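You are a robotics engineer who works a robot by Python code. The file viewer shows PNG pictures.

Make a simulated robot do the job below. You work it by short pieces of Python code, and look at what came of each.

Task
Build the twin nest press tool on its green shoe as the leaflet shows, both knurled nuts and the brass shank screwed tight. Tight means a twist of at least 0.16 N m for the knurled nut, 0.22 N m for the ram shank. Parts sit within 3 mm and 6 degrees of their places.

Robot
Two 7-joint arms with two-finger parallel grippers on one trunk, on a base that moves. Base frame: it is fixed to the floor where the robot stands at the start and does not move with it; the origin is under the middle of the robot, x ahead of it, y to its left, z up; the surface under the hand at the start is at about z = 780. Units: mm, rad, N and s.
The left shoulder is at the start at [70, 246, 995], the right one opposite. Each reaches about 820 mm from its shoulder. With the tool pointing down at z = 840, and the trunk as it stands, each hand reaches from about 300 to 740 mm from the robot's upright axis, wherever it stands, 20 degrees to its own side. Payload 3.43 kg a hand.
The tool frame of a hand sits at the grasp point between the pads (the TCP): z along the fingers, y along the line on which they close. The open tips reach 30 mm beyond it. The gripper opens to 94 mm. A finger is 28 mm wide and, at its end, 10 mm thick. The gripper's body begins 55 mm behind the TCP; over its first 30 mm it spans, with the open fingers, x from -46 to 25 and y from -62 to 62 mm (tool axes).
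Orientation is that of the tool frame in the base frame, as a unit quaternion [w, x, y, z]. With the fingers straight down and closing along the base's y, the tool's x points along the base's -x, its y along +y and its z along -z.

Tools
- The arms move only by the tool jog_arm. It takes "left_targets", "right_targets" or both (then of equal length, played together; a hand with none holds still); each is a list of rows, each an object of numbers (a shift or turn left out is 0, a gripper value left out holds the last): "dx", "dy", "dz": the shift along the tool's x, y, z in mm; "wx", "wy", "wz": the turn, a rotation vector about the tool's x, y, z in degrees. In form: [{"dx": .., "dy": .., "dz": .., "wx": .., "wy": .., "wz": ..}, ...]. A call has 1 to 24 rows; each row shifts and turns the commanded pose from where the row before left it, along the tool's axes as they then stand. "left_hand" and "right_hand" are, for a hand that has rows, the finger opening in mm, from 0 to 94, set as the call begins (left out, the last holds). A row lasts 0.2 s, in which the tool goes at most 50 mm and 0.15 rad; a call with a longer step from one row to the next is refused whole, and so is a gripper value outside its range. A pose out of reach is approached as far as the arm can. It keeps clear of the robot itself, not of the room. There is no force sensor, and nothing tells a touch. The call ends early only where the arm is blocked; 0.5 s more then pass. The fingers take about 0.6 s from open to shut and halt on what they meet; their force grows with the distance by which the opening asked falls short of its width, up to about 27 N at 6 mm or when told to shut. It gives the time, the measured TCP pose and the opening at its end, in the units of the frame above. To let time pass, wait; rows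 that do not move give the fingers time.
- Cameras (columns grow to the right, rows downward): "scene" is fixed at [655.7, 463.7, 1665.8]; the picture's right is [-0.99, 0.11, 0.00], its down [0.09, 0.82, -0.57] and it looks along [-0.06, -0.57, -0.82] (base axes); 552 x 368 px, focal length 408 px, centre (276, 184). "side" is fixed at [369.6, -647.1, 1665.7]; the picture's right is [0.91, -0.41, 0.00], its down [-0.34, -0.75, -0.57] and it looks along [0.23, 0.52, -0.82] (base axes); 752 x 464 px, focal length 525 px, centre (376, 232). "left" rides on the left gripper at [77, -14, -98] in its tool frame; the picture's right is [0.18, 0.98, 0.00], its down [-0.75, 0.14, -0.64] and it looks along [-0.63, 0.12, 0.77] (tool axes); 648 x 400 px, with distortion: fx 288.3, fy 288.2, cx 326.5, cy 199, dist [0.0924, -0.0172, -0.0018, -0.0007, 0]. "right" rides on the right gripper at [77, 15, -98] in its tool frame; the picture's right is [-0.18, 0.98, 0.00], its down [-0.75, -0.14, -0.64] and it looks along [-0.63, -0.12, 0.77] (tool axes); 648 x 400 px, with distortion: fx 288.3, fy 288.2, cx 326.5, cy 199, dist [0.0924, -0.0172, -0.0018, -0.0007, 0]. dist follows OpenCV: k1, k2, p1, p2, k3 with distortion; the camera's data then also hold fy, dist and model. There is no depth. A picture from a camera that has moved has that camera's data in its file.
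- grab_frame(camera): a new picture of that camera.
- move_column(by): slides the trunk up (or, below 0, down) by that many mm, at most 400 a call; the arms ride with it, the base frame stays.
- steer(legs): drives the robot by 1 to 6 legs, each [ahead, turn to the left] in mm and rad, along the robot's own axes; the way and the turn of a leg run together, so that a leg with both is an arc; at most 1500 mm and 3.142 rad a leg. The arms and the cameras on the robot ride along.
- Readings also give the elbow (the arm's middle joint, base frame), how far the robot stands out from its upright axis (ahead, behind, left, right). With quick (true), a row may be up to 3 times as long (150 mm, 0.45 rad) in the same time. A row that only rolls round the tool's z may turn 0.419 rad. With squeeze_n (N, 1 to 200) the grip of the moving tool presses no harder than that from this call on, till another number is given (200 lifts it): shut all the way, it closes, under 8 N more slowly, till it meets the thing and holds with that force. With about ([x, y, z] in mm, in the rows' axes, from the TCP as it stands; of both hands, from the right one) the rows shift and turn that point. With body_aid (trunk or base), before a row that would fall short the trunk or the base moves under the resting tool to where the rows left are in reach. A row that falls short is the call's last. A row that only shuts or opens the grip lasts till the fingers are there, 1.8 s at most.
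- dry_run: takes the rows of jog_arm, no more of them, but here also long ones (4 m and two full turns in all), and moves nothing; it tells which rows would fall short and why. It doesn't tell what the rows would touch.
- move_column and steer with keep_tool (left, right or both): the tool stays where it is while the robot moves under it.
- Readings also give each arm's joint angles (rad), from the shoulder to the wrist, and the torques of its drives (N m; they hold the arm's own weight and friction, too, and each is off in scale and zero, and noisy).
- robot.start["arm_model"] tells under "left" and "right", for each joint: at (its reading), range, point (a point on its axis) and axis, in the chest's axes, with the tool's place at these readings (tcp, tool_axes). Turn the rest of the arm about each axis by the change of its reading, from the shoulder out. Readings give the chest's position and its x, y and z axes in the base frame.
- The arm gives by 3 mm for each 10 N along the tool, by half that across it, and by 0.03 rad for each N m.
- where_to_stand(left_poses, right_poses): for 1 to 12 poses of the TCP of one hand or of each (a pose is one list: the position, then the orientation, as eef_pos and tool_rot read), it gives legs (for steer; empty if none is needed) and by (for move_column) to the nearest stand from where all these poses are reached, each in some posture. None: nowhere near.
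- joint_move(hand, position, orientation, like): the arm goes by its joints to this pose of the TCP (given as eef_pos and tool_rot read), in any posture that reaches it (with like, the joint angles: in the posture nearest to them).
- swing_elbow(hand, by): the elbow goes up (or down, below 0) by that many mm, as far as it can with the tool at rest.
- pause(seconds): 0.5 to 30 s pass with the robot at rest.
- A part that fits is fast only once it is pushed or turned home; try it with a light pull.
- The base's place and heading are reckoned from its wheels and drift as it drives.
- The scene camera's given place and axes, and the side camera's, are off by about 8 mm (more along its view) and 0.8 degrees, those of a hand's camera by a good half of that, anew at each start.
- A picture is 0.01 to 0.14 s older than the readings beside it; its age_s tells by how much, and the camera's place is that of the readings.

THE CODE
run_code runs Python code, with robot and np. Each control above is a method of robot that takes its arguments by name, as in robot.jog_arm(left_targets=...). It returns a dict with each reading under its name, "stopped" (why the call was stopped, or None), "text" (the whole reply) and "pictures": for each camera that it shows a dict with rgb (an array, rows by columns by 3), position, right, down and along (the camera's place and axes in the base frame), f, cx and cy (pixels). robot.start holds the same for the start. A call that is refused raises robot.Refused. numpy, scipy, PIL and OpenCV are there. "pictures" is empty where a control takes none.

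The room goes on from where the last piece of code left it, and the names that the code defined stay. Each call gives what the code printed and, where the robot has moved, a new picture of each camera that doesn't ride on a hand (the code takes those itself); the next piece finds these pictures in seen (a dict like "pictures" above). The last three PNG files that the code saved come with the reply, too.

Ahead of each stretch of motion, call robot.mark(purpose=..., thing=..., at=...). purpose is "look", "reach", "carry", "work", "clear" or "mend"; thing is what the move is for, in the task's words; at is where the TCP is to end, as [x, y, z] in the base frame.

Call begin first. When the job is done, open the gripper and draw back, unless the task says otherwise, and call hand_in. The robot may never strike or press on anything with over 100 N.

Request:
begin()

```text
The code runs in /workdir/runs/start0.
t: 0.0
left_eef_pos: [545.0, 194.3, 1051.2]
left_tool_rot: [0.001, 0.0, 1.0, -0.001]
left_width: 93.9
left_joint angles: [2.599, 0.319, 0.606, 1.267, 0.063, -1.888, 1.04]
left_joint torques: [15.2, -1.26, 4.78, -5.85, -0.03, -0.17, 0.06]
left_elbow: [234.8, 320.4, 1222.8]
right_eef_pos: [390.1, -166.9, 1059.8]
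right_tool_rot: [0.0, -0.001, 1.0, 0.001]
right_width: 94.0
right_joint angles: [2.96, 0.585, 0.723, 1.887, 0.03, -1.85, 1.354]
right_joint torques: [9.43, -2.73, 4.36, -7.19, 0.06, 0.06, 0.02]
right_elbow: [136.9, -390.0, 1238.2]
trunk travel left (down, up): [-575.0, 265.0]
robot x, y, heading: [2.3, 1.9, -0.003]
stands out: [605.0, 272.0, 398.0, 468.0]
chest position: [-0.8, 0.4, 993.9]
chest axes: [[1.0, 0.0, -0.0001], [0.0, 1.0, 0.0], [0.0001, 0.0, 1.0]]
at 0 s; pictures: scene, side
```

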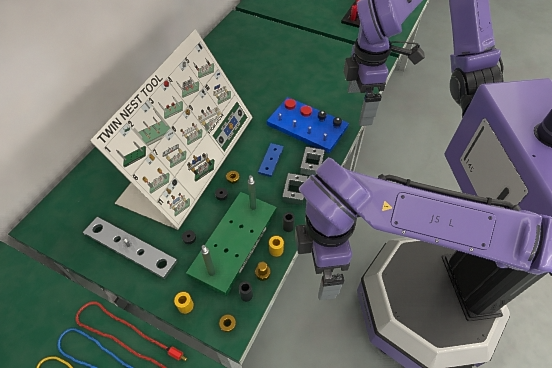

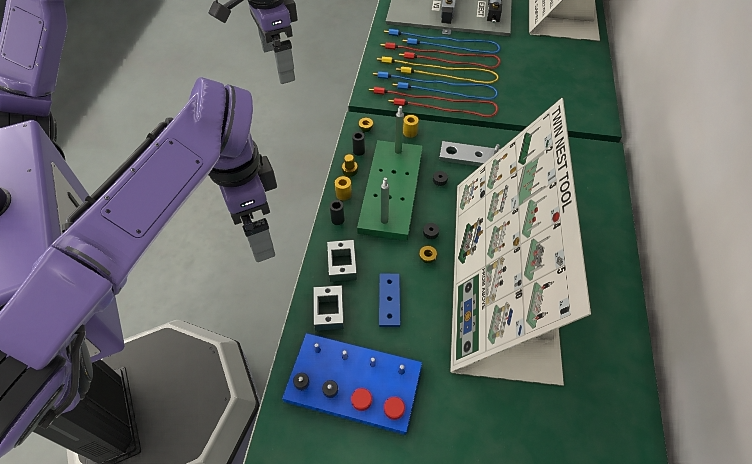

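```python
from PIL import Image
import cv2, os
print(robot.start.keys())
print(robot.start['text'])
print(robot.start['arm_model'])
P=robot.start['pictures']
for k,v in P.items():
    print(k,{a:b for a,b in v.items() if a!='rgb'})
def save(rgb,name,s=1,box=None):
    im=Image.fromarray(rgb)
    if box: im=im.crop(box)
    im=im.resize((int(im.width*s),int(im.height*s)),Image.LANCZOS)
    im.save(name)
L=robot.grab_frame(camera='left'); R=robot.grab_frame(camera='right')
print(L.keys()); print(L['text'])
save(L['pictures']['left']['rgb'],'l.png',2)
save(R['pictures']['right']['rgb'],'r.png',2)
save(P['scene']['rgb'],'s.png',4,(60,10,360,360))
```

```text
dict_keys(['stopped', 'text', 't', 'left_eef_pos', 'left_tool_rot', 'left_width', 'left_joint angles', 'left_joint torques', 'left_elbow', 'right_eef_pos', 'right_tool_rot', 'right_width', 'right_joint angles', 'right_joint torques', 'right_elbow', 'trunk travel left (down, up)', 'robot x, y, heading', 'stands out', 'chest position', 'chest axes', 'pictures', 'arm_model'])
t: 0.0
left_eef_pos: [545.0, 194.3, 1051.2]
left_tool_rot: [0.001, 0.0, 1.0, -0.001]
left_width: 93.9
left_joint angles: [2.599, 0.319, 0.606, 1.267, 0.063, -1.888, 1.04]
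left_joint torques: [15.2, -1.26, 4.78, -5.85, -0.03, -0.17, 0.06]
left_elbow: [234.8, 320.4, 1222.8]
right_eef_pos: [390.1, -166.9, 1059.8]
right_tool_rot: [0.0, -0.001, 1.0, 0.001]
right_width: 94.0
right_joint angles: [2.96, 0.585, 0.723, 1.887, 0.03, -1.85, 1.354]
right_joint torques: [9.43, -2.73, 4.36, -7.19, 0.06, 0.06, 0.02]
right_elbow: [136.9, -390.0, 1238.2]
trunk travel left (down, up): [-575.0, 265.0]
robot x, y, heading: [2.3, 1.9, -0.003]
stands out: [605.0, 272.0, 398.0, 468.0]
chest position: [-0.8, 0.4, 993.9]
chest axes: [[1.0, 0.0, -0.0001], [0.0, 1.0, 0.0], [0.0001, 0.0, 1.0]]
{'left': {'at': [2.5988, 0.31922, 0.60598, 1.26641, 0.06336, -1.88862, 1.04091], 'range': [[-1.15192, 2.96706], [-0.40143, 2.56563], [-2.56563, 2.56563], [0.03491, 2.51327], [-2.86234, 2.86234], [-2.86234, 2.86234], [-3.00197, 3.00197]], 'point': [[69.9, 177.1, 0.1], [69.9, 246.3, 0.1], [112.5, 273.5, 70.7], [235.5, 321.1, 227.4], [339.3, 289.6, 251.2], [545.5, 193.7, 247.7], [545.5, 193.7, 192.7]], 'axis': [[0.0, -1.0, 0.0], [-0.8563, 0.0, 0.5165], [-0.4904, -0.3138, -0.813], [0.3546, 0.7804, -0.5151], [-0.9065, 0.422, 0.0153], [-0.7472, -0.438, 0.4998], [-0.0005, 0.0, 1.0]], 'slides': [False, False, False, False, False, False, False], 'tcp': [545.6, 193.7, 57.7], 'tool_axes': [[-1.0, -0.0005, -0.0005], [-0.0005, 1.0, 0.0], [0.0005, 0.0, -1.0]]}, 'right': {'at': [2.96008, 0.58556, 0.72187, 1.886, 0.03037, -1.85075, 1.3535], 'range': [[-1.15192, 2.96706], [-0.40143, 2.56563], [-2.56563, 2.56563], [0.03491, 2.51327], [-2.86234, 2.86234], [-2.86234, 2.86234], [-3.00197, 3.00197]], 'point': [[69.9, -177.1, 0.1], [69.9, -246.3, 0.1], [82.9, -294.3, 71.3], [137.3, -389.9, 244.1], [225.7, -326.1, 264.8], [389.0, -168.0, 255.4], [389.1, -168.0, 200.4]], 'axis': [[0.0, -1.0, 0.0], [0.9836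, 0.0, -0.1804], [0.1503, -0.5526, 0.8198], [-0.5751, 0.6256, 0.5272], [0.7179, 0.6949, -0.0415], [0.8465, -0.1845, -0.4994], [0.0012, 0.001, -1.0]], 'slides': [False, False, False, False, False, False, False], 'tcp': [389.2, -167.8, 65.4], 'tool_axes': [[-1.0, -0.0019, -0.0012], [-0.0019, 1.0, 0.001], [0.0012, 0.001, -1.0]]}}
scene {'position': array([ 655.7,  463.7, 1665.8]), 'right': array([-0.9936,  0.1128,  0.    ]), 'down': array([ 0.0926,  0.8154, -0.5715]), 'along': array([-0.0645, -0.5678, -0.8206]), 'f': 408.3, 'cx': 276.0, 'cy': 184.0, 'age_s': 0.078}
right {'position': array([ 313.2, -153.8, 1157.2]), 'right': array([0.1815, 0.9834, 0.0011]), 'down': array([ 0.7527, -0.1397,  0.6434]), 'along': array([ 0.6329, -0.116 , -0.7655]), 'f': 288.3, 'cx': 326.5, 'cy': 199.0, 'fy': 288.2, 'dist': array([ 0.0924, -0.0172, -0.0018, -0.0007,  0.    ]), 'model': 'radial', 'age_s': 0.03}
left {'position': array([ 468.9,  179.1, 1150.7]), 'right': array([-0.1848,  0.9828, -0.0017]), 'down': array([0.753 , 0.1426, 0.6424]), 'along': array([ 0.6316,  0.1175, -0.7663]), 'f': 288.3, 'cx': 326.5, 'cy': 199.0, 'fy': 288.2, 'dist': array([ 0.0924, -0.0172, -0.0018, -0.0007,  0.    ]), 'model': 'radial', 'age_s': 0.033}
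side {'position': array([ 369.6, -647.1, 1665.7]), 'right': array([ 0.9123, -0.4095,  0.    ]), 'down': array([-0.3367, -0.7501, -0.5692]), 'along': array([ 0.2331,  0.5193, -0.8222]), 'f': 524.8, 'cx': 376.0, 'cy': 232.0, 'age_s': 0.076}
dict_keys(['stopped', 'text', 'taken', 'pictures'])
taken
at 0 s; pictures: l.png, r.png, s.png
```

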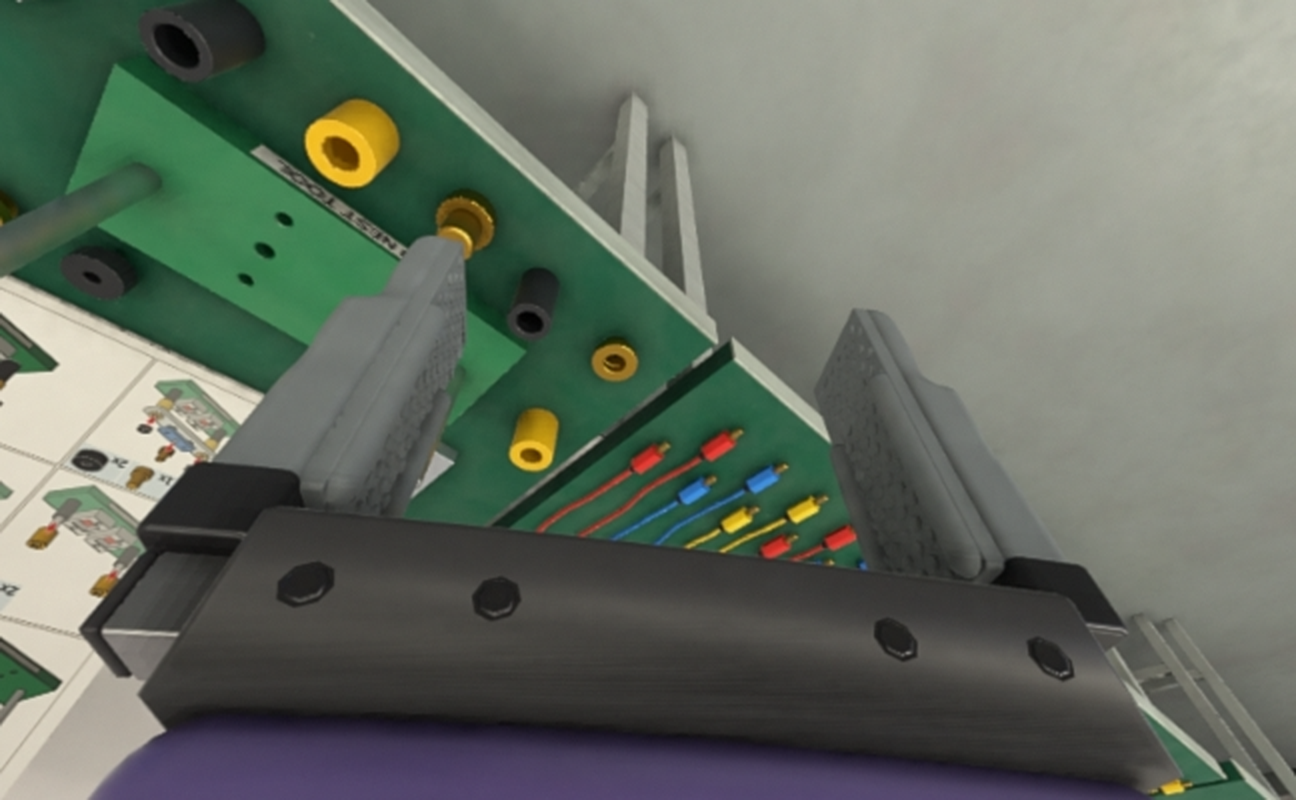

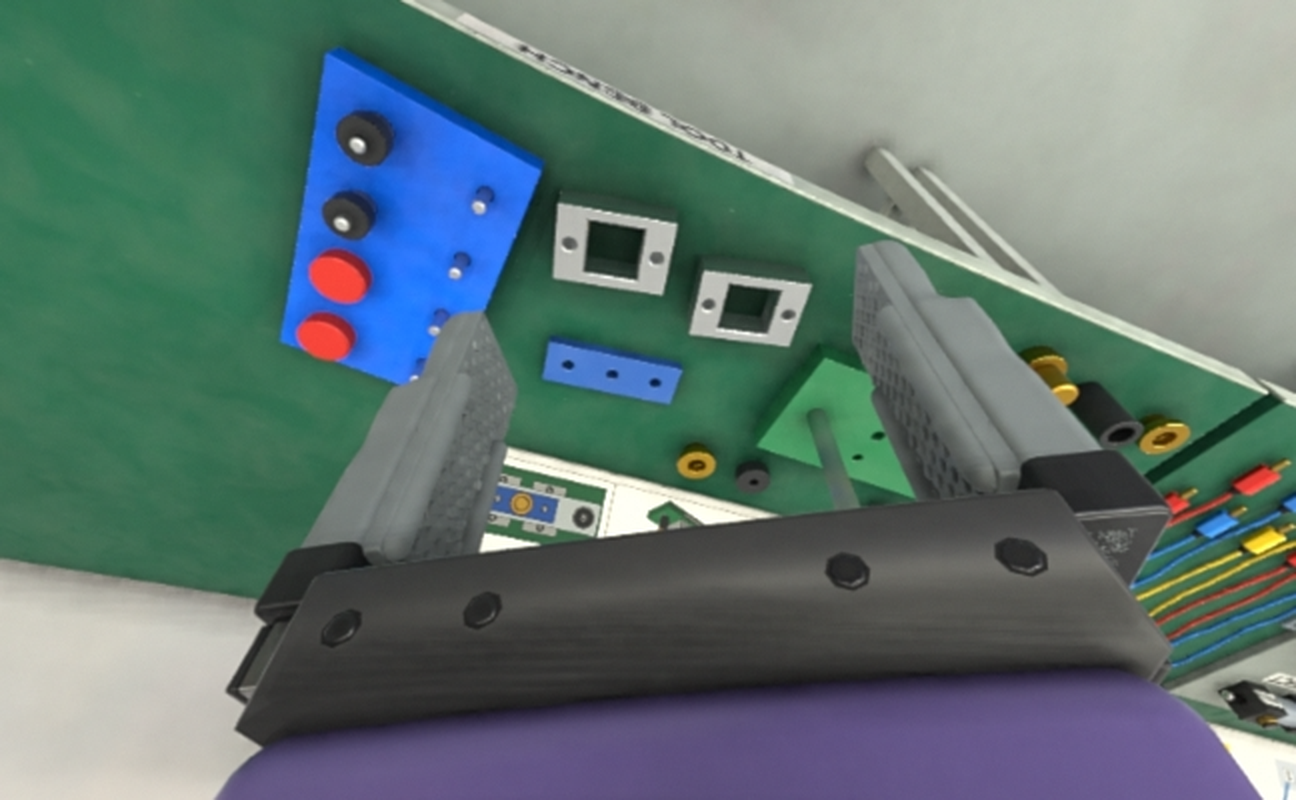

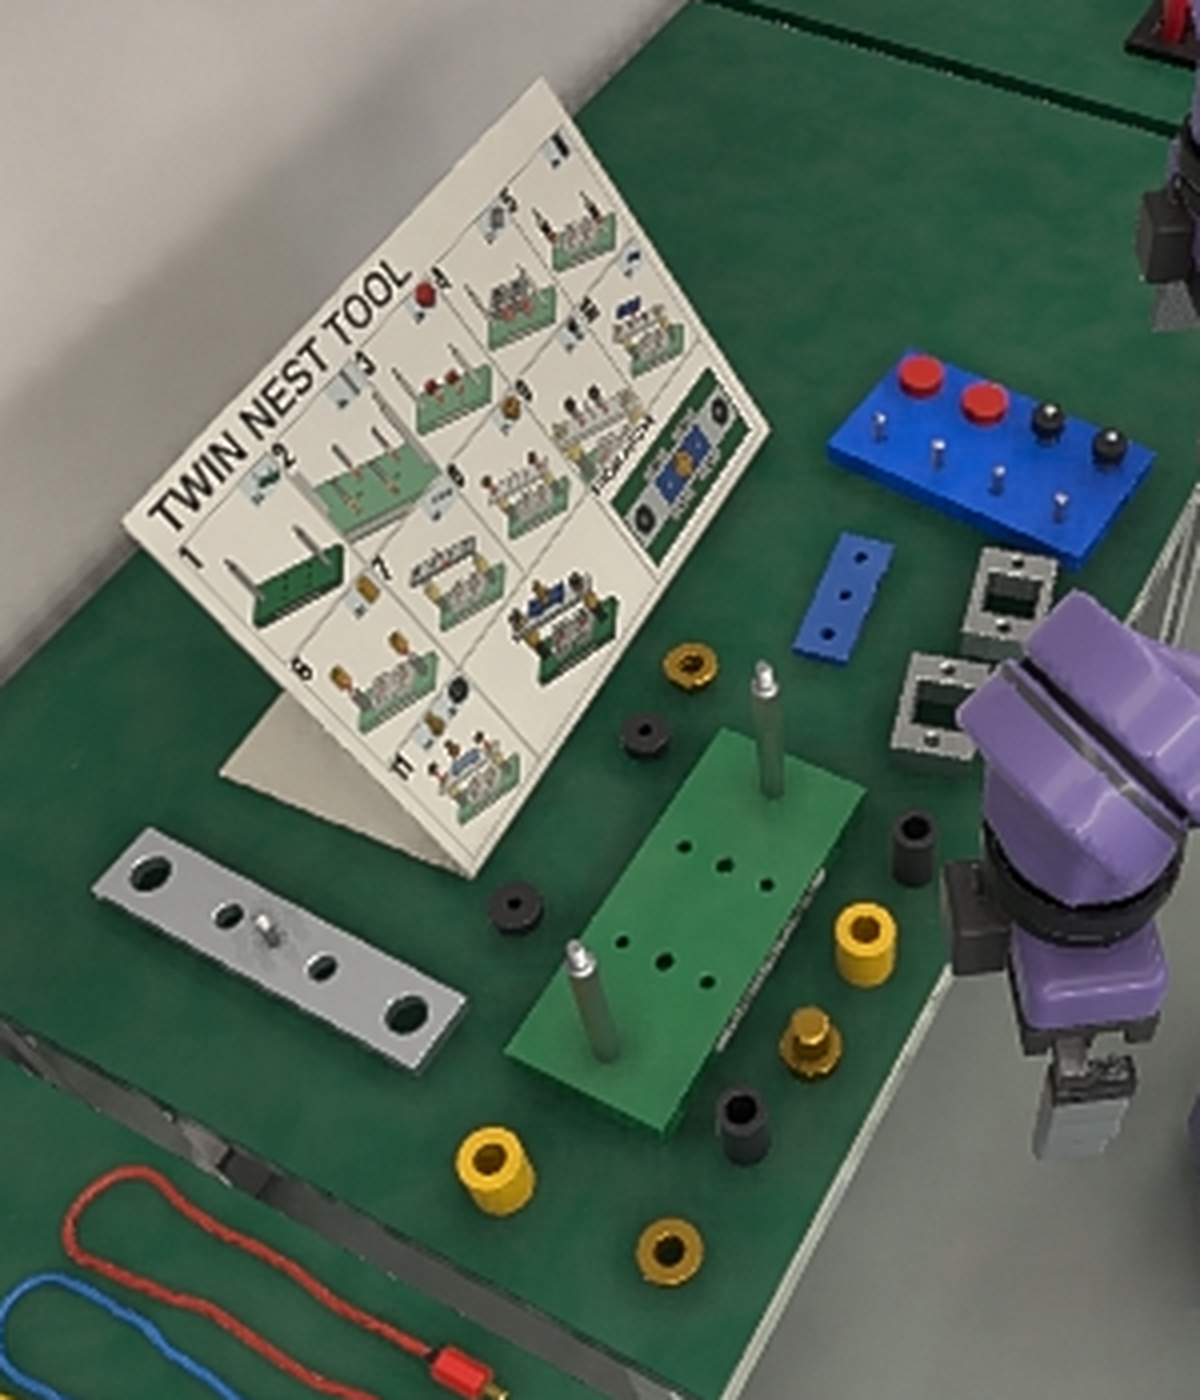

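```python
from scipy.spatial.transform import Rotation as Rot
def ray(c,u,v):
    if 'dist' in c:
        K=np.array([[c['f'],0,c['cx']],[0,c['fy'],c['cy']],[0,0,1]])
        p=cv2.undistortPointsIter(np.array([[[u,v]]],float),K,np.array(c['dist']),None,None,(cv2.TERM_CRITERIA_COUNT|cv2.TERM_CRITERIA_EPS,50,1e-9))[0,0]
    else:
        p=((u-c['cx'])/c['f'],(v-c['cy'])/c['f'])
    d=p[0]*np.array(c['right'])+p[1]*np.array(c['down'])+np.array(c['along'])
    return d/np.linalg.norm(d)
def onz(c,u,v,z):
    d=ray(c,u,v); o=np.array(c['position']); return o+d*(z-o[2])/d[2]
def proj(c,X):
    X=np.atleast_2d(np.array(X,float))-np.array(c['position'])
    x=X@c['right']; y=X@c['down']; z=X@c['along']
    x=x/z;y=y/z
    if 'dist' in c:
        k1,k2,p1,p2,k3=c['dist']; r2=x*x+y*y; f=1+k1*r2+k2*r2*r2
        x,y=x*f+2*p1*x*y+p2*(r2+2*x*x), y*f+p1*(r2+2*y*y)+2*p2*x*y
    return np.stack([c['cx']+c['f']*x,c['cy']+c.get('fy',c['f'])*y],-1)
def tri(obs):
    A=np.zeros((3,3));b=np.zeros(3)
    for c,u,v in obs:
        d=ray(c,u,v);M=np.eye(3)-np.outer(d,d);A+=M;b+=M@np.array(c['position'])
    X=np.linalg.solve(A,b)
    res=[np.linalg.norm(np.cross(X-np.array(c['position']),ray(c,u,v))) for c,u,v in obs]
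    return X,np.round(res,1)
np.set_printoptions(precision=1,suppress=True,linewidth=160)
S0=P['scene'];D0=P['side'];L0=L['pictures']['left'];R0=R['pictures']['right']
def sc(u,v): return (S0,60+u/4,10+v/4)
pts={'leaf TL':[sc(122,521),(D0,563,98)],'leaf TR':[sc(542,78),(D0,590,315)],'leaf BR':[sc(771,429),(D0,451,372)],'leaf BL':[sc(472,878),(D0,457,184)],
'postL top':[sc(575,945),(D0,400,108)],'postR top':[sc(763,665),(D0,385,180)],'red1':[sc(920,375),(D0,394,406)],'black':[sc(1110,443),(D0,301,380)],'yel':[sc(866,927),(D0,343,183)],'nut':[sc(669,1250),(D0,366,122)]}
for k,o in pts.items(): print(k,*tri(o))
save(P['side']['rgb'],'d.png',4,(260,80,610,450))
```

```text
leaf TL [ 968.3 -121.9 1036.4] [0.1 0.1]
leaf TR [ 756.5 -483.8 1028. ] [1. 1.]
leaf BR [ 624.5 -407.7  768.9] [2.9 2.9]
leaf BL [838.8 -41.8 777.3] [2.1 2.1]
postL top [755.6  85.3 922.6] [2.9 2.9]
postR top [647.6 -77.5 921.5] [3.8 3.8]
red1 [ 506.7 -426.8  793.1] [5.4 5.4]
black [ 382.1 -328.9  807.8] [5.9 5.9]
yel [602.8  35.7 811.2] [3.1 3.1]
nut [727.2 202.2 793.1] [2.2 2.2]
at 0 s; pictures: d.png
```

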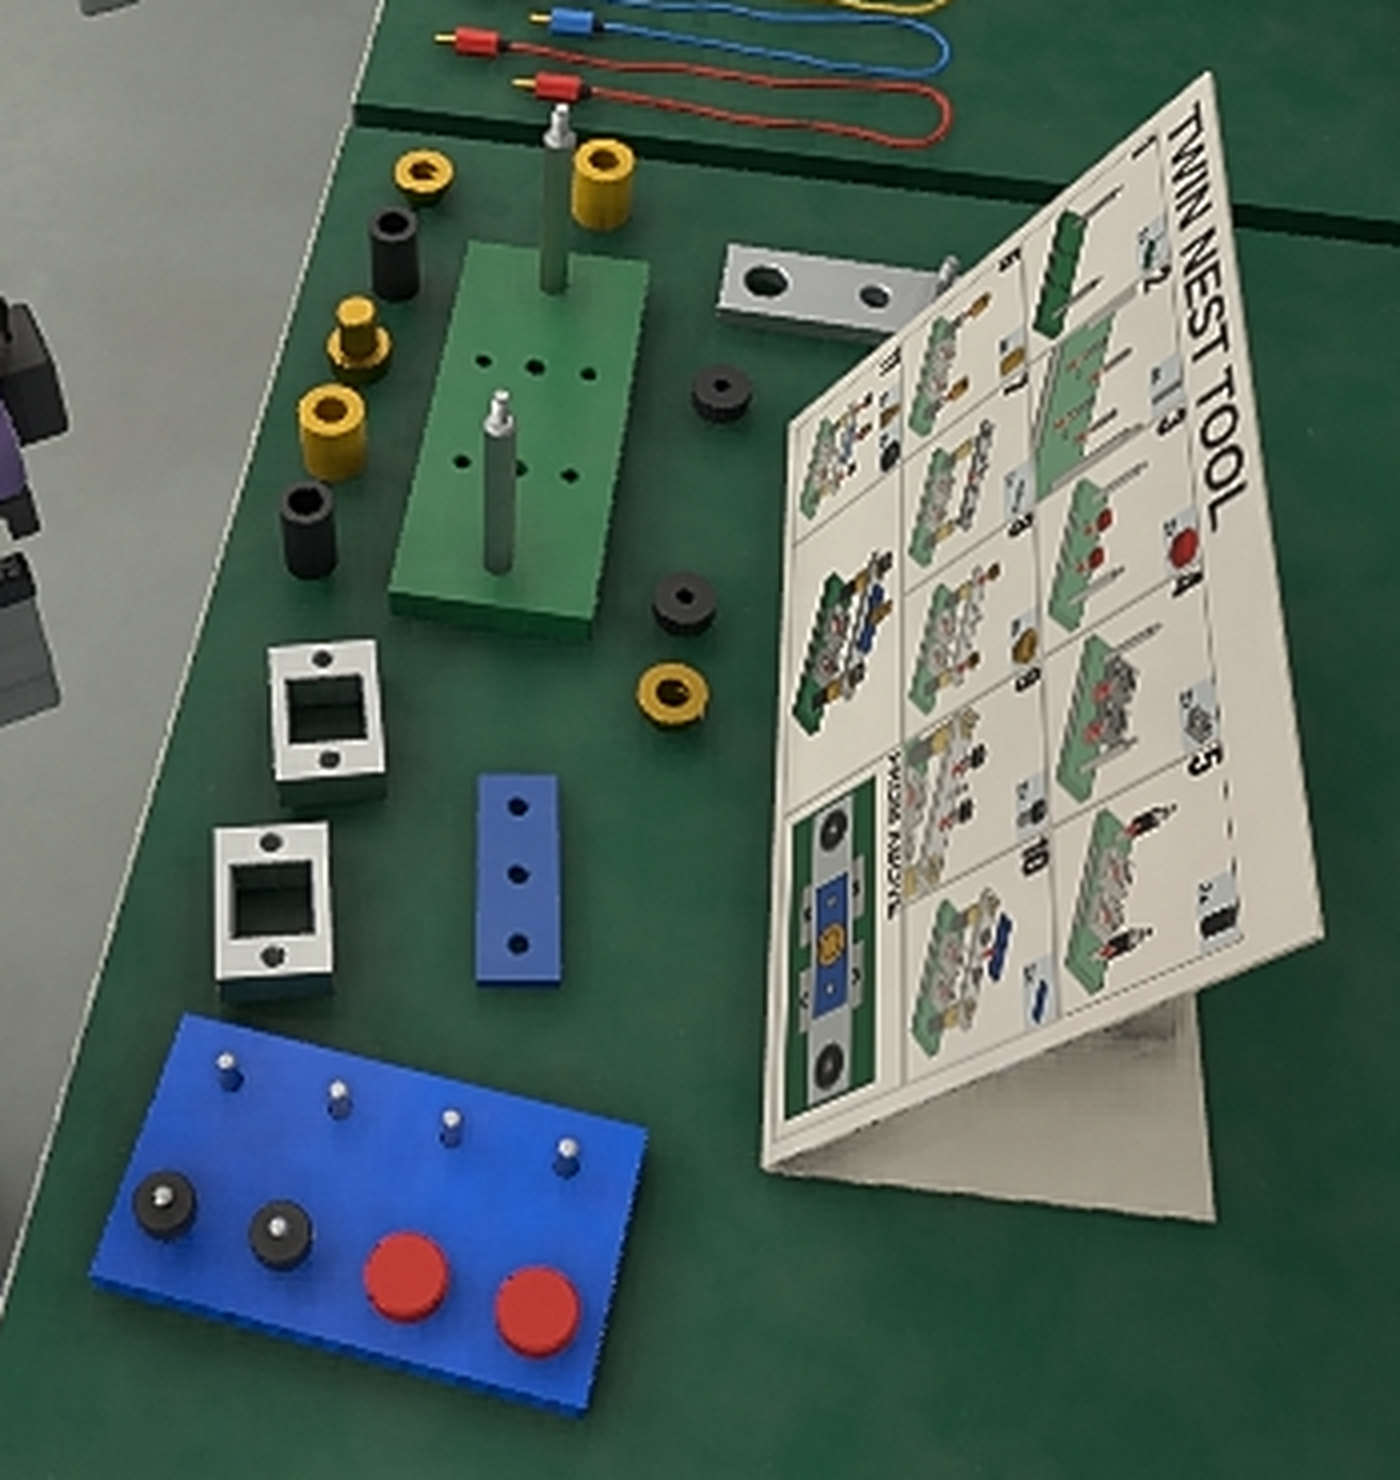

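```python
def rect(img,q,W=1500,H=1060):
    M=cv2.getPerspectiveTransform(np.float32(q),np.float32([[0,0],[W,0],[W,H],[0,H]]))
    return cv2.warpPerspective(img,M,(W,H),flags=cv2.INTER_CUBIC)
a=rect(S0['rgb'],[sc(122,521)[1:],sc(542,78)[1:],sc(771,429)[1:],sc(472,878)[1:]])
def sd(u,v): return (D0,260+u/4,80+v/4)
b=rect(D0['rgb'],[sd(1210,70)[1:],sd(1325,935)[1:],sd(762,1170)[1:],sd(788,418)[1:]])
save(a,'a.png');save(b,'b.png')
```

```text
at 0 s; pictures: a.png, b.png
```

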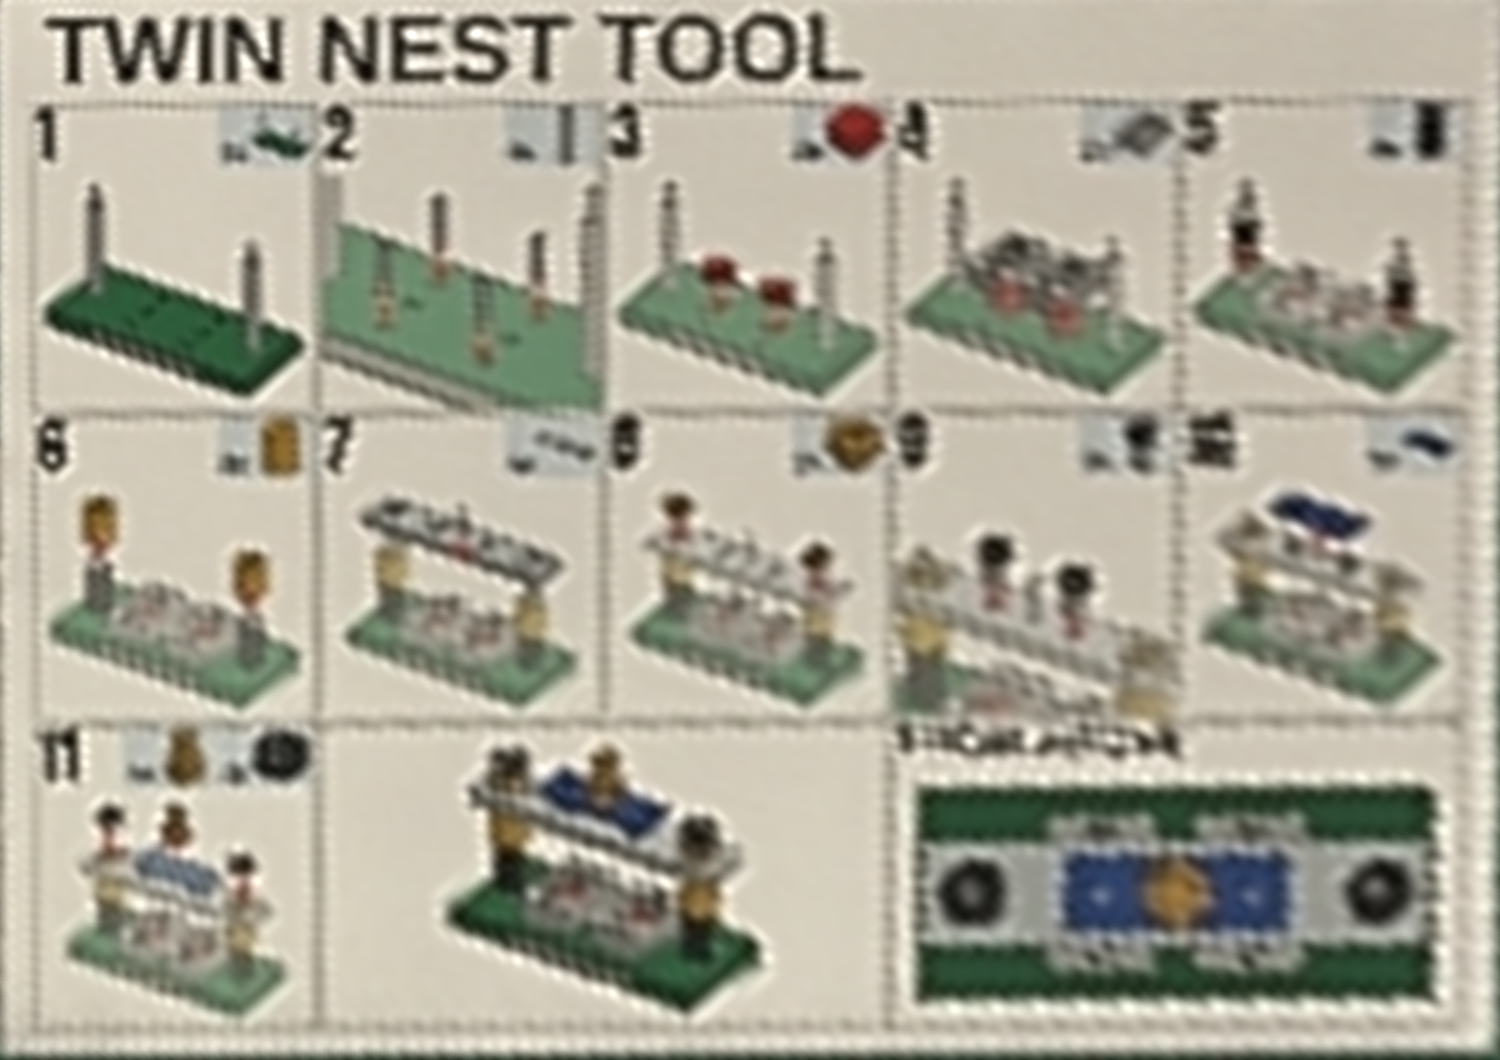

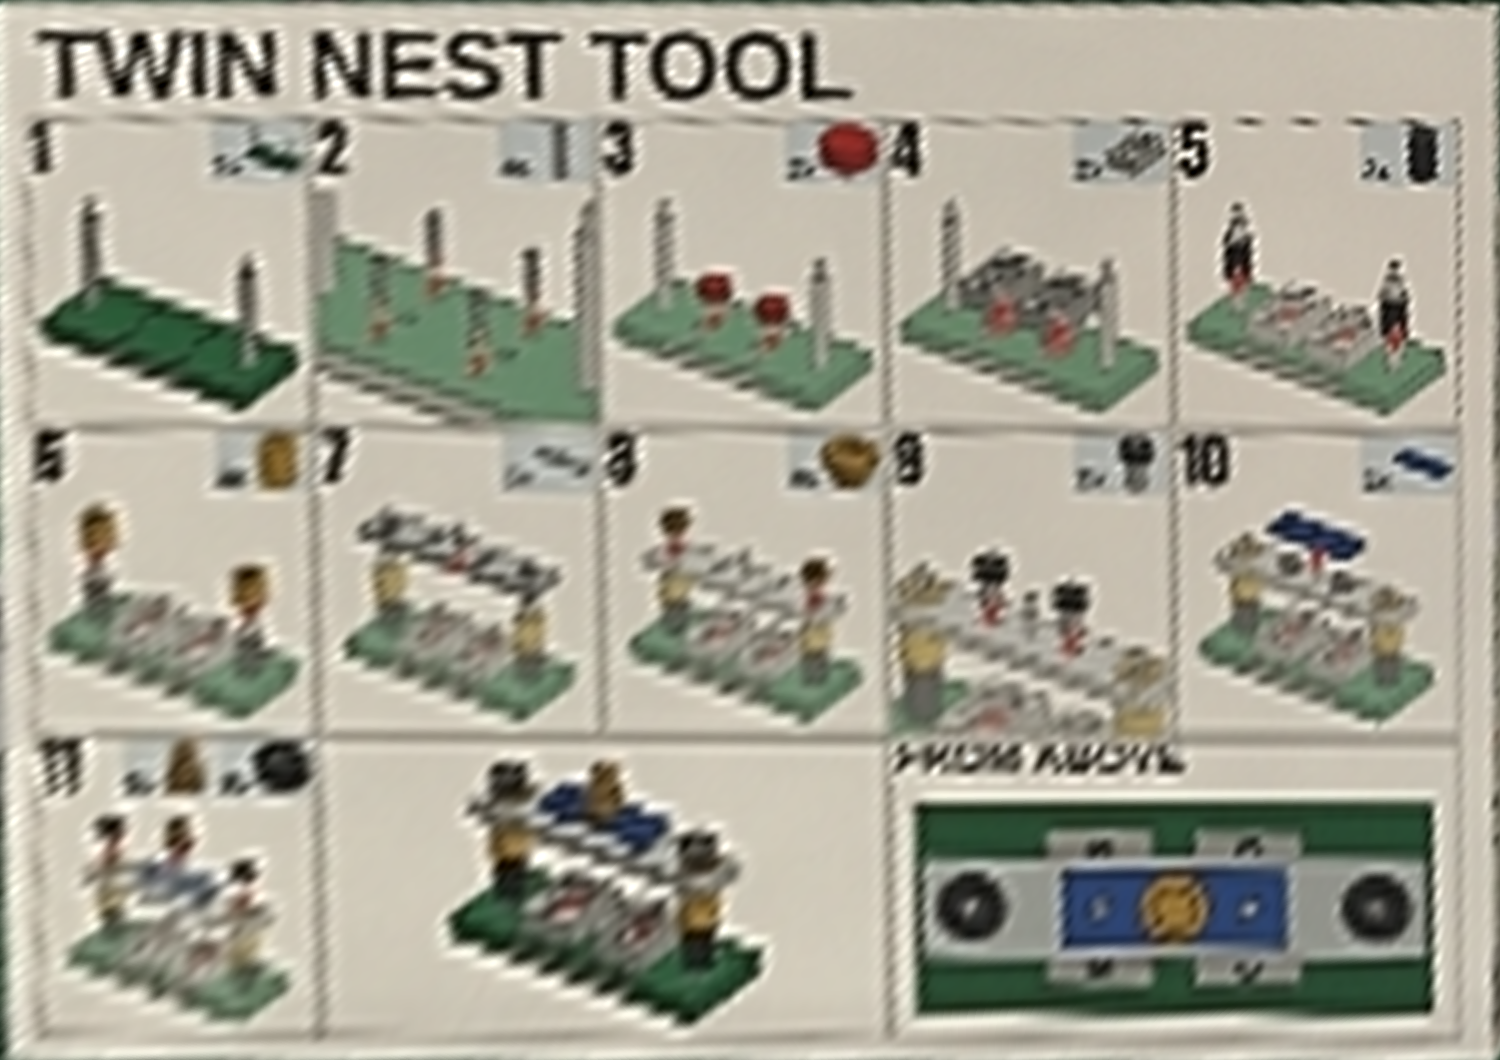

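```python
def lf(u,v): return (L0,u/2,v/2)
def rt(u,v): return (R0,u/2,v/2)
print('edge',[onz(*o,778) for o in [sc(720,1400),sc(950,965),sd(355,120),sd(0,1320),lf(340,0),lf(715,335),rt(410,0),rt(1260,390)]])
pts={
'shoe NR':[sc(866,790),sd(390,592),lf(115,65),rt(825,345)],
'shoe FR':[sc(724,728),sd(592,618),rt(757,445)],
'shoe NL':[sc(668,1130),sd(470,242),lf(527,350)],
'shoe FL':[sc(505,1050),sd(650,262)],
'hR near':[sc(766,885),sd(461,461),lf(284,218),rt(878,436)],
'hR mid':[sc(725,865),sd(520,468),lf(265,250)],
'hR far':[sc(684,847),sd(570,475),lf(246,279),rt(858,457)],
'hL near':[sc(707,982),sd(483,360)],
'hL mid':[sc(664,961),sd(535,367)],
'hL far':[sc(622,942),sd(588,373)],
'postR top':[sc(763,665),sd(501,395)],
'postL top':[sc(575,945),sd(561,108)],
'pin1':[sc(1061,500),sd(226,1061),rt(480,207)],
'pin2':[sc(998,472),sd(338,1090),rt(455,272)],
'pin3':[sc(938,445),sd(452,1119),rt(434,329)],
'pin4':[sc(880,418),sd(568,1148)],
'punch1':[sc(1112,438),sd(163,1195),rt(357,145)],
'punch2':[sc(1048,411),sd(278,1226),rt(341,223)],
'red1':[sc(984,401),sd(405,1274),rt(337,277)],
'red2':[sc(920,375),sd(537,1309),rt(324,337)],
'nest1a':[sc(1018,563),sd(273,956),rt(569,243)],
'nest1b':[sc(1004,628),sd(270,842),rt(657,258)],
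'nest2a':[sc(948,668),sd(329,759),rt(709,303)],
'nest2b':[sc(931,741),sd(322,659),rt(788,315)],
'blue a':[sc(861,557),sd(518,944),rt(568,365)],
'blue m':[sc(845,595),sd(518,874),rt(612,374)],
'blue b':[sc(828,634),sd(518,806),rt(655,382)],
'bushR':[sc(691,662),sd(673,692),rt(697,465)],
'bushL':[sc(669,1250),sd(423,171),lf(614,361),rt(1165,436)],
'nutR':[sc(645,731),sd(684,597),rt(753,481),lf(92,277)],
'nutL':[sc(514,903),sd(722,385)],
'sleeveR':[sc(914,826),sd(306,497),lf(175,45)],
'sleeveL':[sc(741,1108),sd(393,221),lf(529,322),rt(1122,433)],
'yelR':[sc(866,927),sd(331,408),lf(340,152)],
'yelL':[sc(490,1157),sd(604,159),lf(531,455)],
'shank':[sc(811,1023),sd(356,310)],
'plate hN':[sc(406,1014),sd(765,281)],
'plate h2':[sc(321,967),sd(874,296)],
'plate stud':[sc(262,920),sd(952,263)],
}
M0={}
for k,o in pts.items():
    X,r=tri(o);M0[k]=X;print(k,X,r)
print(onz(*sc(150,873),790),onz(*sc(406,1014),790))
```

```text
edge [array([708.1, 275.4, 778. ]), array([557.1,  48.7, 778. ]), array([709.3, 272.8, 778. ]), array([ 297.2, -336.4,  778. ]), array([543.2,  28.3, 778. ]), array([704.9, 271.5, 778. ]), array([ 334.5, -287.3,  778. ]), array([707.7, 264.9, 778. ])]
shoe NR [590.  -72.3 794.2] [5.3 3.5 7.3 3.9]
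shoe FR [ 677.8 -127.3  794. ] [2.5 4.6 4.2]
shoe NL [727.  134.9 796.8] [2.8 3.4 4.7]
shoe FL [814.5  80.  792.7] [2. 2.]
hR near [662.1 -17.  801. ] [11.  10.6  3.6 21.2]
hR mid [683.2 -27.7 796.5] [4.1 3.2 4.5]
hR far [706.6 -43.1 798.4] [5.3 5.1 4.4 2.1]
hL near [697.7  51.3 792.7] [2.9 2.9]
hL mid [721.8  35.1 792.5] [3. 3.]
hL far [746.3  19.7 792.1] [2.6 2.6]
postR top [648.1 -76.3 923.4] [3.3 3.3]
postL top [755.9  86.  924.4] [2.3 2.3]
pin1 [ 428.8 -281.1  808.5] [4.  7.5 4.1]
pin2 [ 467.7 -313.1  807.9] [4.5 7.2 3.8]
pin3 [ 506.7 -344.7  807.9] [4.4 6.7 4.2]
pin4 [ 544.4 -375.6  803.7] [4.3 4.3]
punch1 [ 383.7 -329.5  816.2] [4.4 7.1 4.1]
punch2 [ 423.  -361.1  816.3] [5.6 7.9 4. ]
red1 [ 463.7 -394.7  797.7] [5.4 7.1 3.9]
red2 [ 507.2 -429.4  796.3] [5.5 6.7 4.5]
nest1a [ 465.8 -237.6  796.7] [3.8 6.8 3.5]
nest1b [ 485.3 -182.6  797.8] [3.2 6.6 4.1]
nest2a [ 526.7 -152.8  798.6] [3.6 6.1 2.9]
nest2b [545.8 -98.  798.8] [3.5 6.8 4. ]
blue a [ 572.1 -269.9  780.8] [3.3 6.  4.6]
blue m [ 587.2 -237.1  781. ] [3.2 5.8 4.7]
blue b [ 602.2 -204.2  781.3] [3.  5.5 4.1]
bushR [ 695.5 -182.6  792.6] [2.7 4.8 3.7]
bushL [728.2 199.3 794.8] [2.9 5.2 3.2 2.5]
nutR [ 726.7 -134.9  794.7] [6.8 5.3 1.8 5.7]
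nutL [810.8 -15.4 788.6] [2.3 2.3]
sleeveR [566.9 -23.2 827.1] [4.8 4.3 3.7]
sleeveL [683.9 138.5 826.5] [2.8 4.9 3.2 2.2]
yelR [603.3  34.9 816.2] [3.6 4.2 3.4]
yelL [818.2 146.2 816.1] [3.1 4.2 4.5]
shank [640.5  93.6 816.2] [2.8 2.8]
plate hN [873.1  47.4 783.5] [2.5 2.5]
plate h2 [924.2  11.8 783.6] [2.5 2.5]
plate stud [953.9  -7.7 814.5] [0.4 0.4]
[1032.7  -61.   790. ] [873.9  49.6 790. ]
at 0 s; pictures: none, as the robot has not moved
```

```python
from scipy.optimize import least_squares
AM=robot.start['arm_model']
def fk(h,q,full=False):
    m=AM[h];Rm=np.eye(3);t=np.zeros(3);pts=[]
    for i in range(7):
        ax=np.array(m['axis'][i]);ax=ax/np.linalg.norm(ax);p=np.array(m['point'][i])
        pts.append(Rm@p+t)
        Ri=cv2.Rodrigues(ax*(q[i]-m['at'][i]))[0]
        t=t+Rm@(p-Ri@p);Rm=Rm@Ri
    p=Rm@np.array(m['tcp'])+t;Rt=Rm@np.array(m['tool_axes']).T
    return (p,Rt,np.array(pts)) if full else (p,Rt)
def Rdown(yaw):  # yaw 0: closing along y, camera toward -x
    return Rot.from_euler('z',yaw,degrees=True).as_matrix()@np.diag([-1.,1,-1])
def ik(h,p,Rt,q0=None,w=0.5):
    m=AM[h];rg=np.array(m['range']);q0=np.array(m['at'] if q0 is None else q0)
    q0=np.clip(q0,rg[:,0]+0.021,rg[:,1]-0.021)
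    def f(q):
        pp,RR=fk(h,q);return np.r_[pp-p,300*cv2.Rodrigues(RR@Rt.T)[0].ravel(),w*(q-q0)]
    s=least_squares(f,q0,bounds=(rg[:,0]+0.02,rg[:,1]-0.02))
    return s.x,np.linalg.norm(s.fun[:6])
n_=np.array([0.828,-0.560]);l_=np.array([0.560,0.828])
for k,X in M0.items(): print(k,np.array([X[:2]@n_,X[:2]@l_,X[2]]),end='; ')
print()
for cz in [994,1100]:
  for z in [830,1000]:
    print('chest',cz,'z',z)
    for x in [300,350,400,500,600,650,680]:
        print(x,[round(ik('right',np.array([x,y,z-cz]),Rdown(0))[1]) for y in [-400,-300,-200,-100,0,100,200]])
```

```text
shoe NR [529.1 270.6 794.2]; shoe FR [632.5 274.2 794. ]; shoe NL [526.4 518.8 796.8]; shoe FL [629.7 522.4 792.7]; hR near [557.8 356.7 801. ]; hR mid [581.2 359.7 796.5]; hR far [609.2 360.  798.4]; hL near [549.  433.2 792.7]; hL mid [578.  433.3 792.5]; hL far [606.9 434.3 792.1]; postR top [579.4 299.8 923.4]; postL top [577.7 494.5 924.4]; pin1 [512.5   7.3 808.5]; pin2 [562.6   2.7 807.9]; pin3 [612.5  -1.6 807.9]; pin4 [661.1  -6.2 803.7]; punch1 [502.2 -57.9 816.2]; punch2 [552.4 -62.1 816.3]; red1 [605.  -67.2 797.7]; red2 [660.4 -71.5 796.3]; nest1a [518.7  64.1 796.7]; nest1b [504.1 120.6 797.8]; nest2a [521.7 168.5 798.6]; nest2b [506.8 224.5 798.8]; blue a [624.9  96.9 780.8]; blue m [619.  132.5 781. ]; blue b [613.  168.2 781.3]; bushR [678.2 238.3 792.6]; bushL [491.4 572.8 794.8]; nutR [677.2 295.2 794.7]; nutL [679.9 441.3 788.6]; sleeveR [482.4 298.2 827.1]; sleeveL [488.7 497.7 826.5]; yelR [480.  366.7 816.2]; yelL [595.6 579.2 816.1]; shank [477.9 436.2 816.2]; plate hN [696.3 528.2 783.5]; plate h2 [758.6 527.3 783.6]; plate stud [794.1 527.8 814.5]; 
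chest 994 z 830
300 [0, 18, 19, 0, 0, 0, 0]
350 [0, 0, 0, 0, 0, 0, 0]
400 [0, 0, 0, 0, 0, 0, 0]
500 [0, 0, 0, 0, 0, 0, 17]
600 [0, 0, 0, 0, 0, 8, 66]
650 [0, 0, 0, 0, 3, 42, 95]
680 [3, 0, 0, 1, 27, 64, 114]
chest 994 z 1000
300 [0, 0, 0, 0, 0, 0, 0]
350 [6, 0, 0, 0, 0, 0, 0]
400 [0, 0, 0, 0, 0, 0, 0]
500 [0, 0, 0, 0, 0, 0, 36]
600 [0, 0, 0, 0, 0, 32, 86]
650 [4, 0, 0, 2, 28, 65, 115]
680 [28, 14, 13, 26, 51, 86, 134]
chest 1100 z 830
300 [0, 8, 9, 0, 0, 0, 0]
350 [0, 0, 0, 0, 0, 0, 0]
400 [0, 0, 0, 0, 0, 0, 0]
500 [0, 0, 0, 0, 0, 0, 20]
600 [0, 0, 0, 0, 0, 12, 69]
650 [0, 0, 0, 0, 7, 46, 99]
680 [6, 0, 0, 5, 31, 68, 118]
chest 1100 z 1000
300 [0, 5, 6, 0, 0, 0, 0]
350 [0, 0, 0, 0, 0, 0, 0]
400 [0, 0, 0, 0, 0, 0, 0]
500 [0, 0, 0, 0, 0, 0, 21]
600 [0, 0, 0, 0, 0, 13, 70]
650 [0, 0, 0, 0, 8, 47, 99]
680 [8, 0, 0, 6, 32, 68, 118]
at 0 s; pictures: none, as the robot has not moved
```

```python
goal=130*n_+340*l_
th=np.arctan2(goal[1],goal[0]);dist=np.linalg.norm(goal);hd=-0.595
Rz=np.array([[np.cos(hd),-np.sin(hd)],[np.sin(hd),np.cos(hd)]])
at=np.r_[goal+Rz@np.array([390,-167]),1060]
robot.mark(purpose='reach',thing='green shoe and its parts',at=at.tolist())
r=robot.steer(legs=[[0,float(th)],[float(dist),0],[0,float(hd-th)]])
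print(r['text'])
L1=robot.grab_frame(camera='left')['pictures']['left']; R1=robot.grab_frame(camera='right')['pictures']['right']
save(L1['rgb'],'l.png',2);save(R1['rgb'],'r.png',2)
```

```text
t: 7.2
left_eef_pos: [847.0, 38.5, 1051.8]
left_tool_rot: [0.0, 0.308, 0.951, 0.0]
left_width: 93.9
left_joint angles: [2.601, 0.318, 0.604, 1.269, 0.065, -1.887, 1.038]
left_joint torques: [16.04, -1.42, 4.91, -5.86, 0.06, -0.13, 0.03]
left_elbow: [668.1, 322.6, 1224.7]
right_eef_pos: [508.2, -163.0, 1059.6]
right_tool_rot: [0.001, 0.307, 0.952, -0.001]
right_width: 94.0
right_joint angles: [2.962, 0.585, 0.719, 1.887, 0.03, -1.848, 1.351]
right_joint torques: [9.28, -3.23, 4.34, -7.17, 0.05, 0.05, 0.04]
right_elbow: [173.0, -195.7, 1240.0]
trunk travel left (down, up): [-575.0, 265.0]
robot x, y, heading: [290.1, 203.8, -0.621]
stands out: [605.0, 272.0, 398.0, 467.0]
chest position: [291.9, 200.6, 995.2]
chest axes: [[0.8112, -0.5847, -0.0001], [0.5847, 0.8112, -0.0004], [0.0003, 0.0003, 1.0]]
at 7 s; pictures: scene, side, l.png, r.png
```

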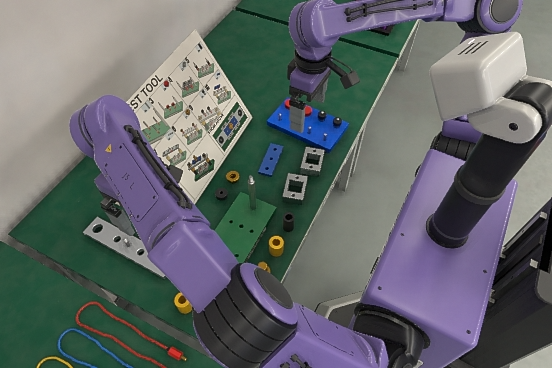

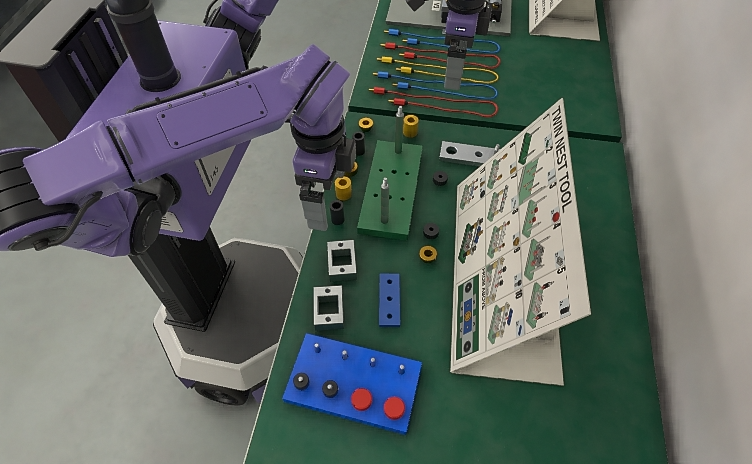

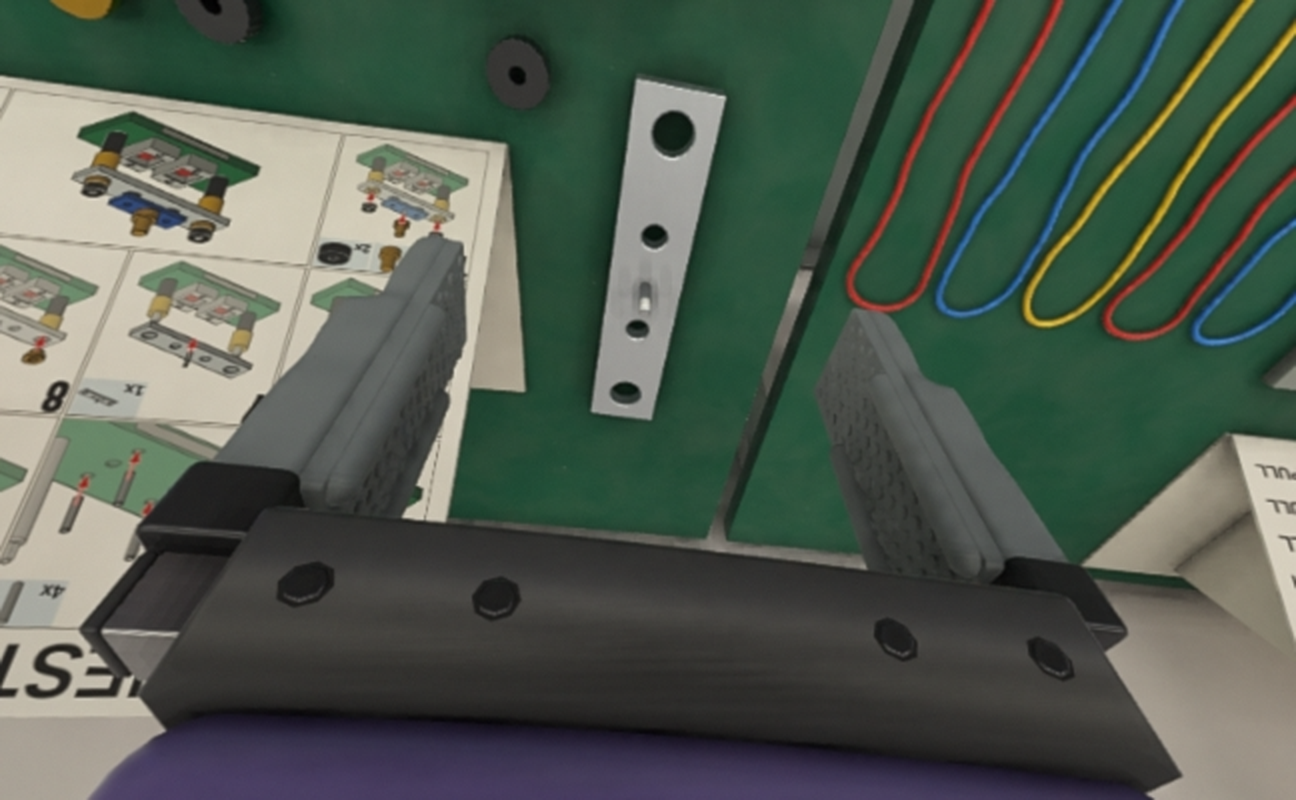

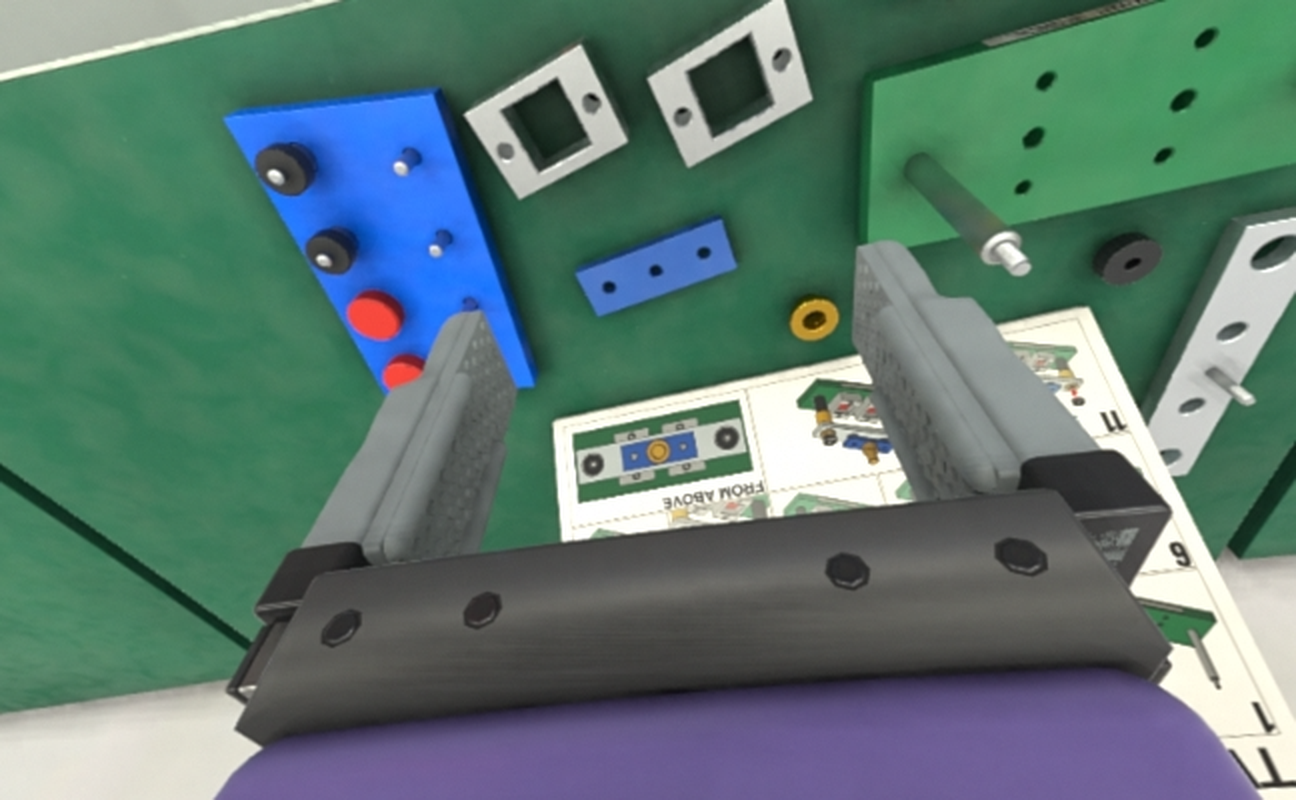

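```python
S1=seen['scene'];D1=seen['side']
save(D1['rgb'],'a.png',8,(270,100,390,240))
def crop(c,box,s): 
    im=Image.fromarray(c['rgb']).crop(box);return im.resize((int(im.width*s),int(im.height*s)),Image.LANCZOS)
def montage(ims,name):
    W=sum(i.width for i in ims);H=max(i.height for i in ims);o=Image.new('RGB',(W,H));x=0
    for i in ims:o.paste(i,(x,0));x+=i.width
    o.save(name)
montage([crop(S1,(275,10,375,140),6),crop(S0,(335,20,435,130),6),crop(S0,(295,200,365,310),6)],'b.png')
montage([crop(D0,(200,140,290,270),6),crop(D0,(200,0,310,90),6),crop(D1,(430,0,510,95),6)],'c.png')
print({a:b for a,b in R1.items() if a!='rgb'});print({a:b for a,b in L1.items() if a!='rgb'})
```

```text
{'position': array([ 455.5, -106.4, 1158.3]), 'right': array([0.7, 0.7, 0. ]), 'down': array([ 0.5, -0.6,  0.6]), 'along': array([ 0.4, -0.5, -0.8]), 'f': 288.3, 'cx': 326.5, 'cy': 199.0, 'fy': 288.2, 'dist': array([ 0.1, -0. , -0. , -0. ,  0. ]), 'model': 'radial', 'age_s': 0.021}
{'position': array([ 776.9,   72.8, 1148.8]), 'right': array([ 0.4,  0.9, -0. ]), 'down': array([ 0.7, -0.3,  0.6]), 'along': array([ 0.6, -0.3, -0.8]), 'f': 288.3, 'cx': 326.5, 'cy': 199.0, 'fy': 288.2, 'dist': array([ 0.1, -0. , -0. , -0. ,  0. ]), 'model': 'radial', 'age_s': 0.024}
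at 7 s; pictures: a.png, b.png, c.png
```

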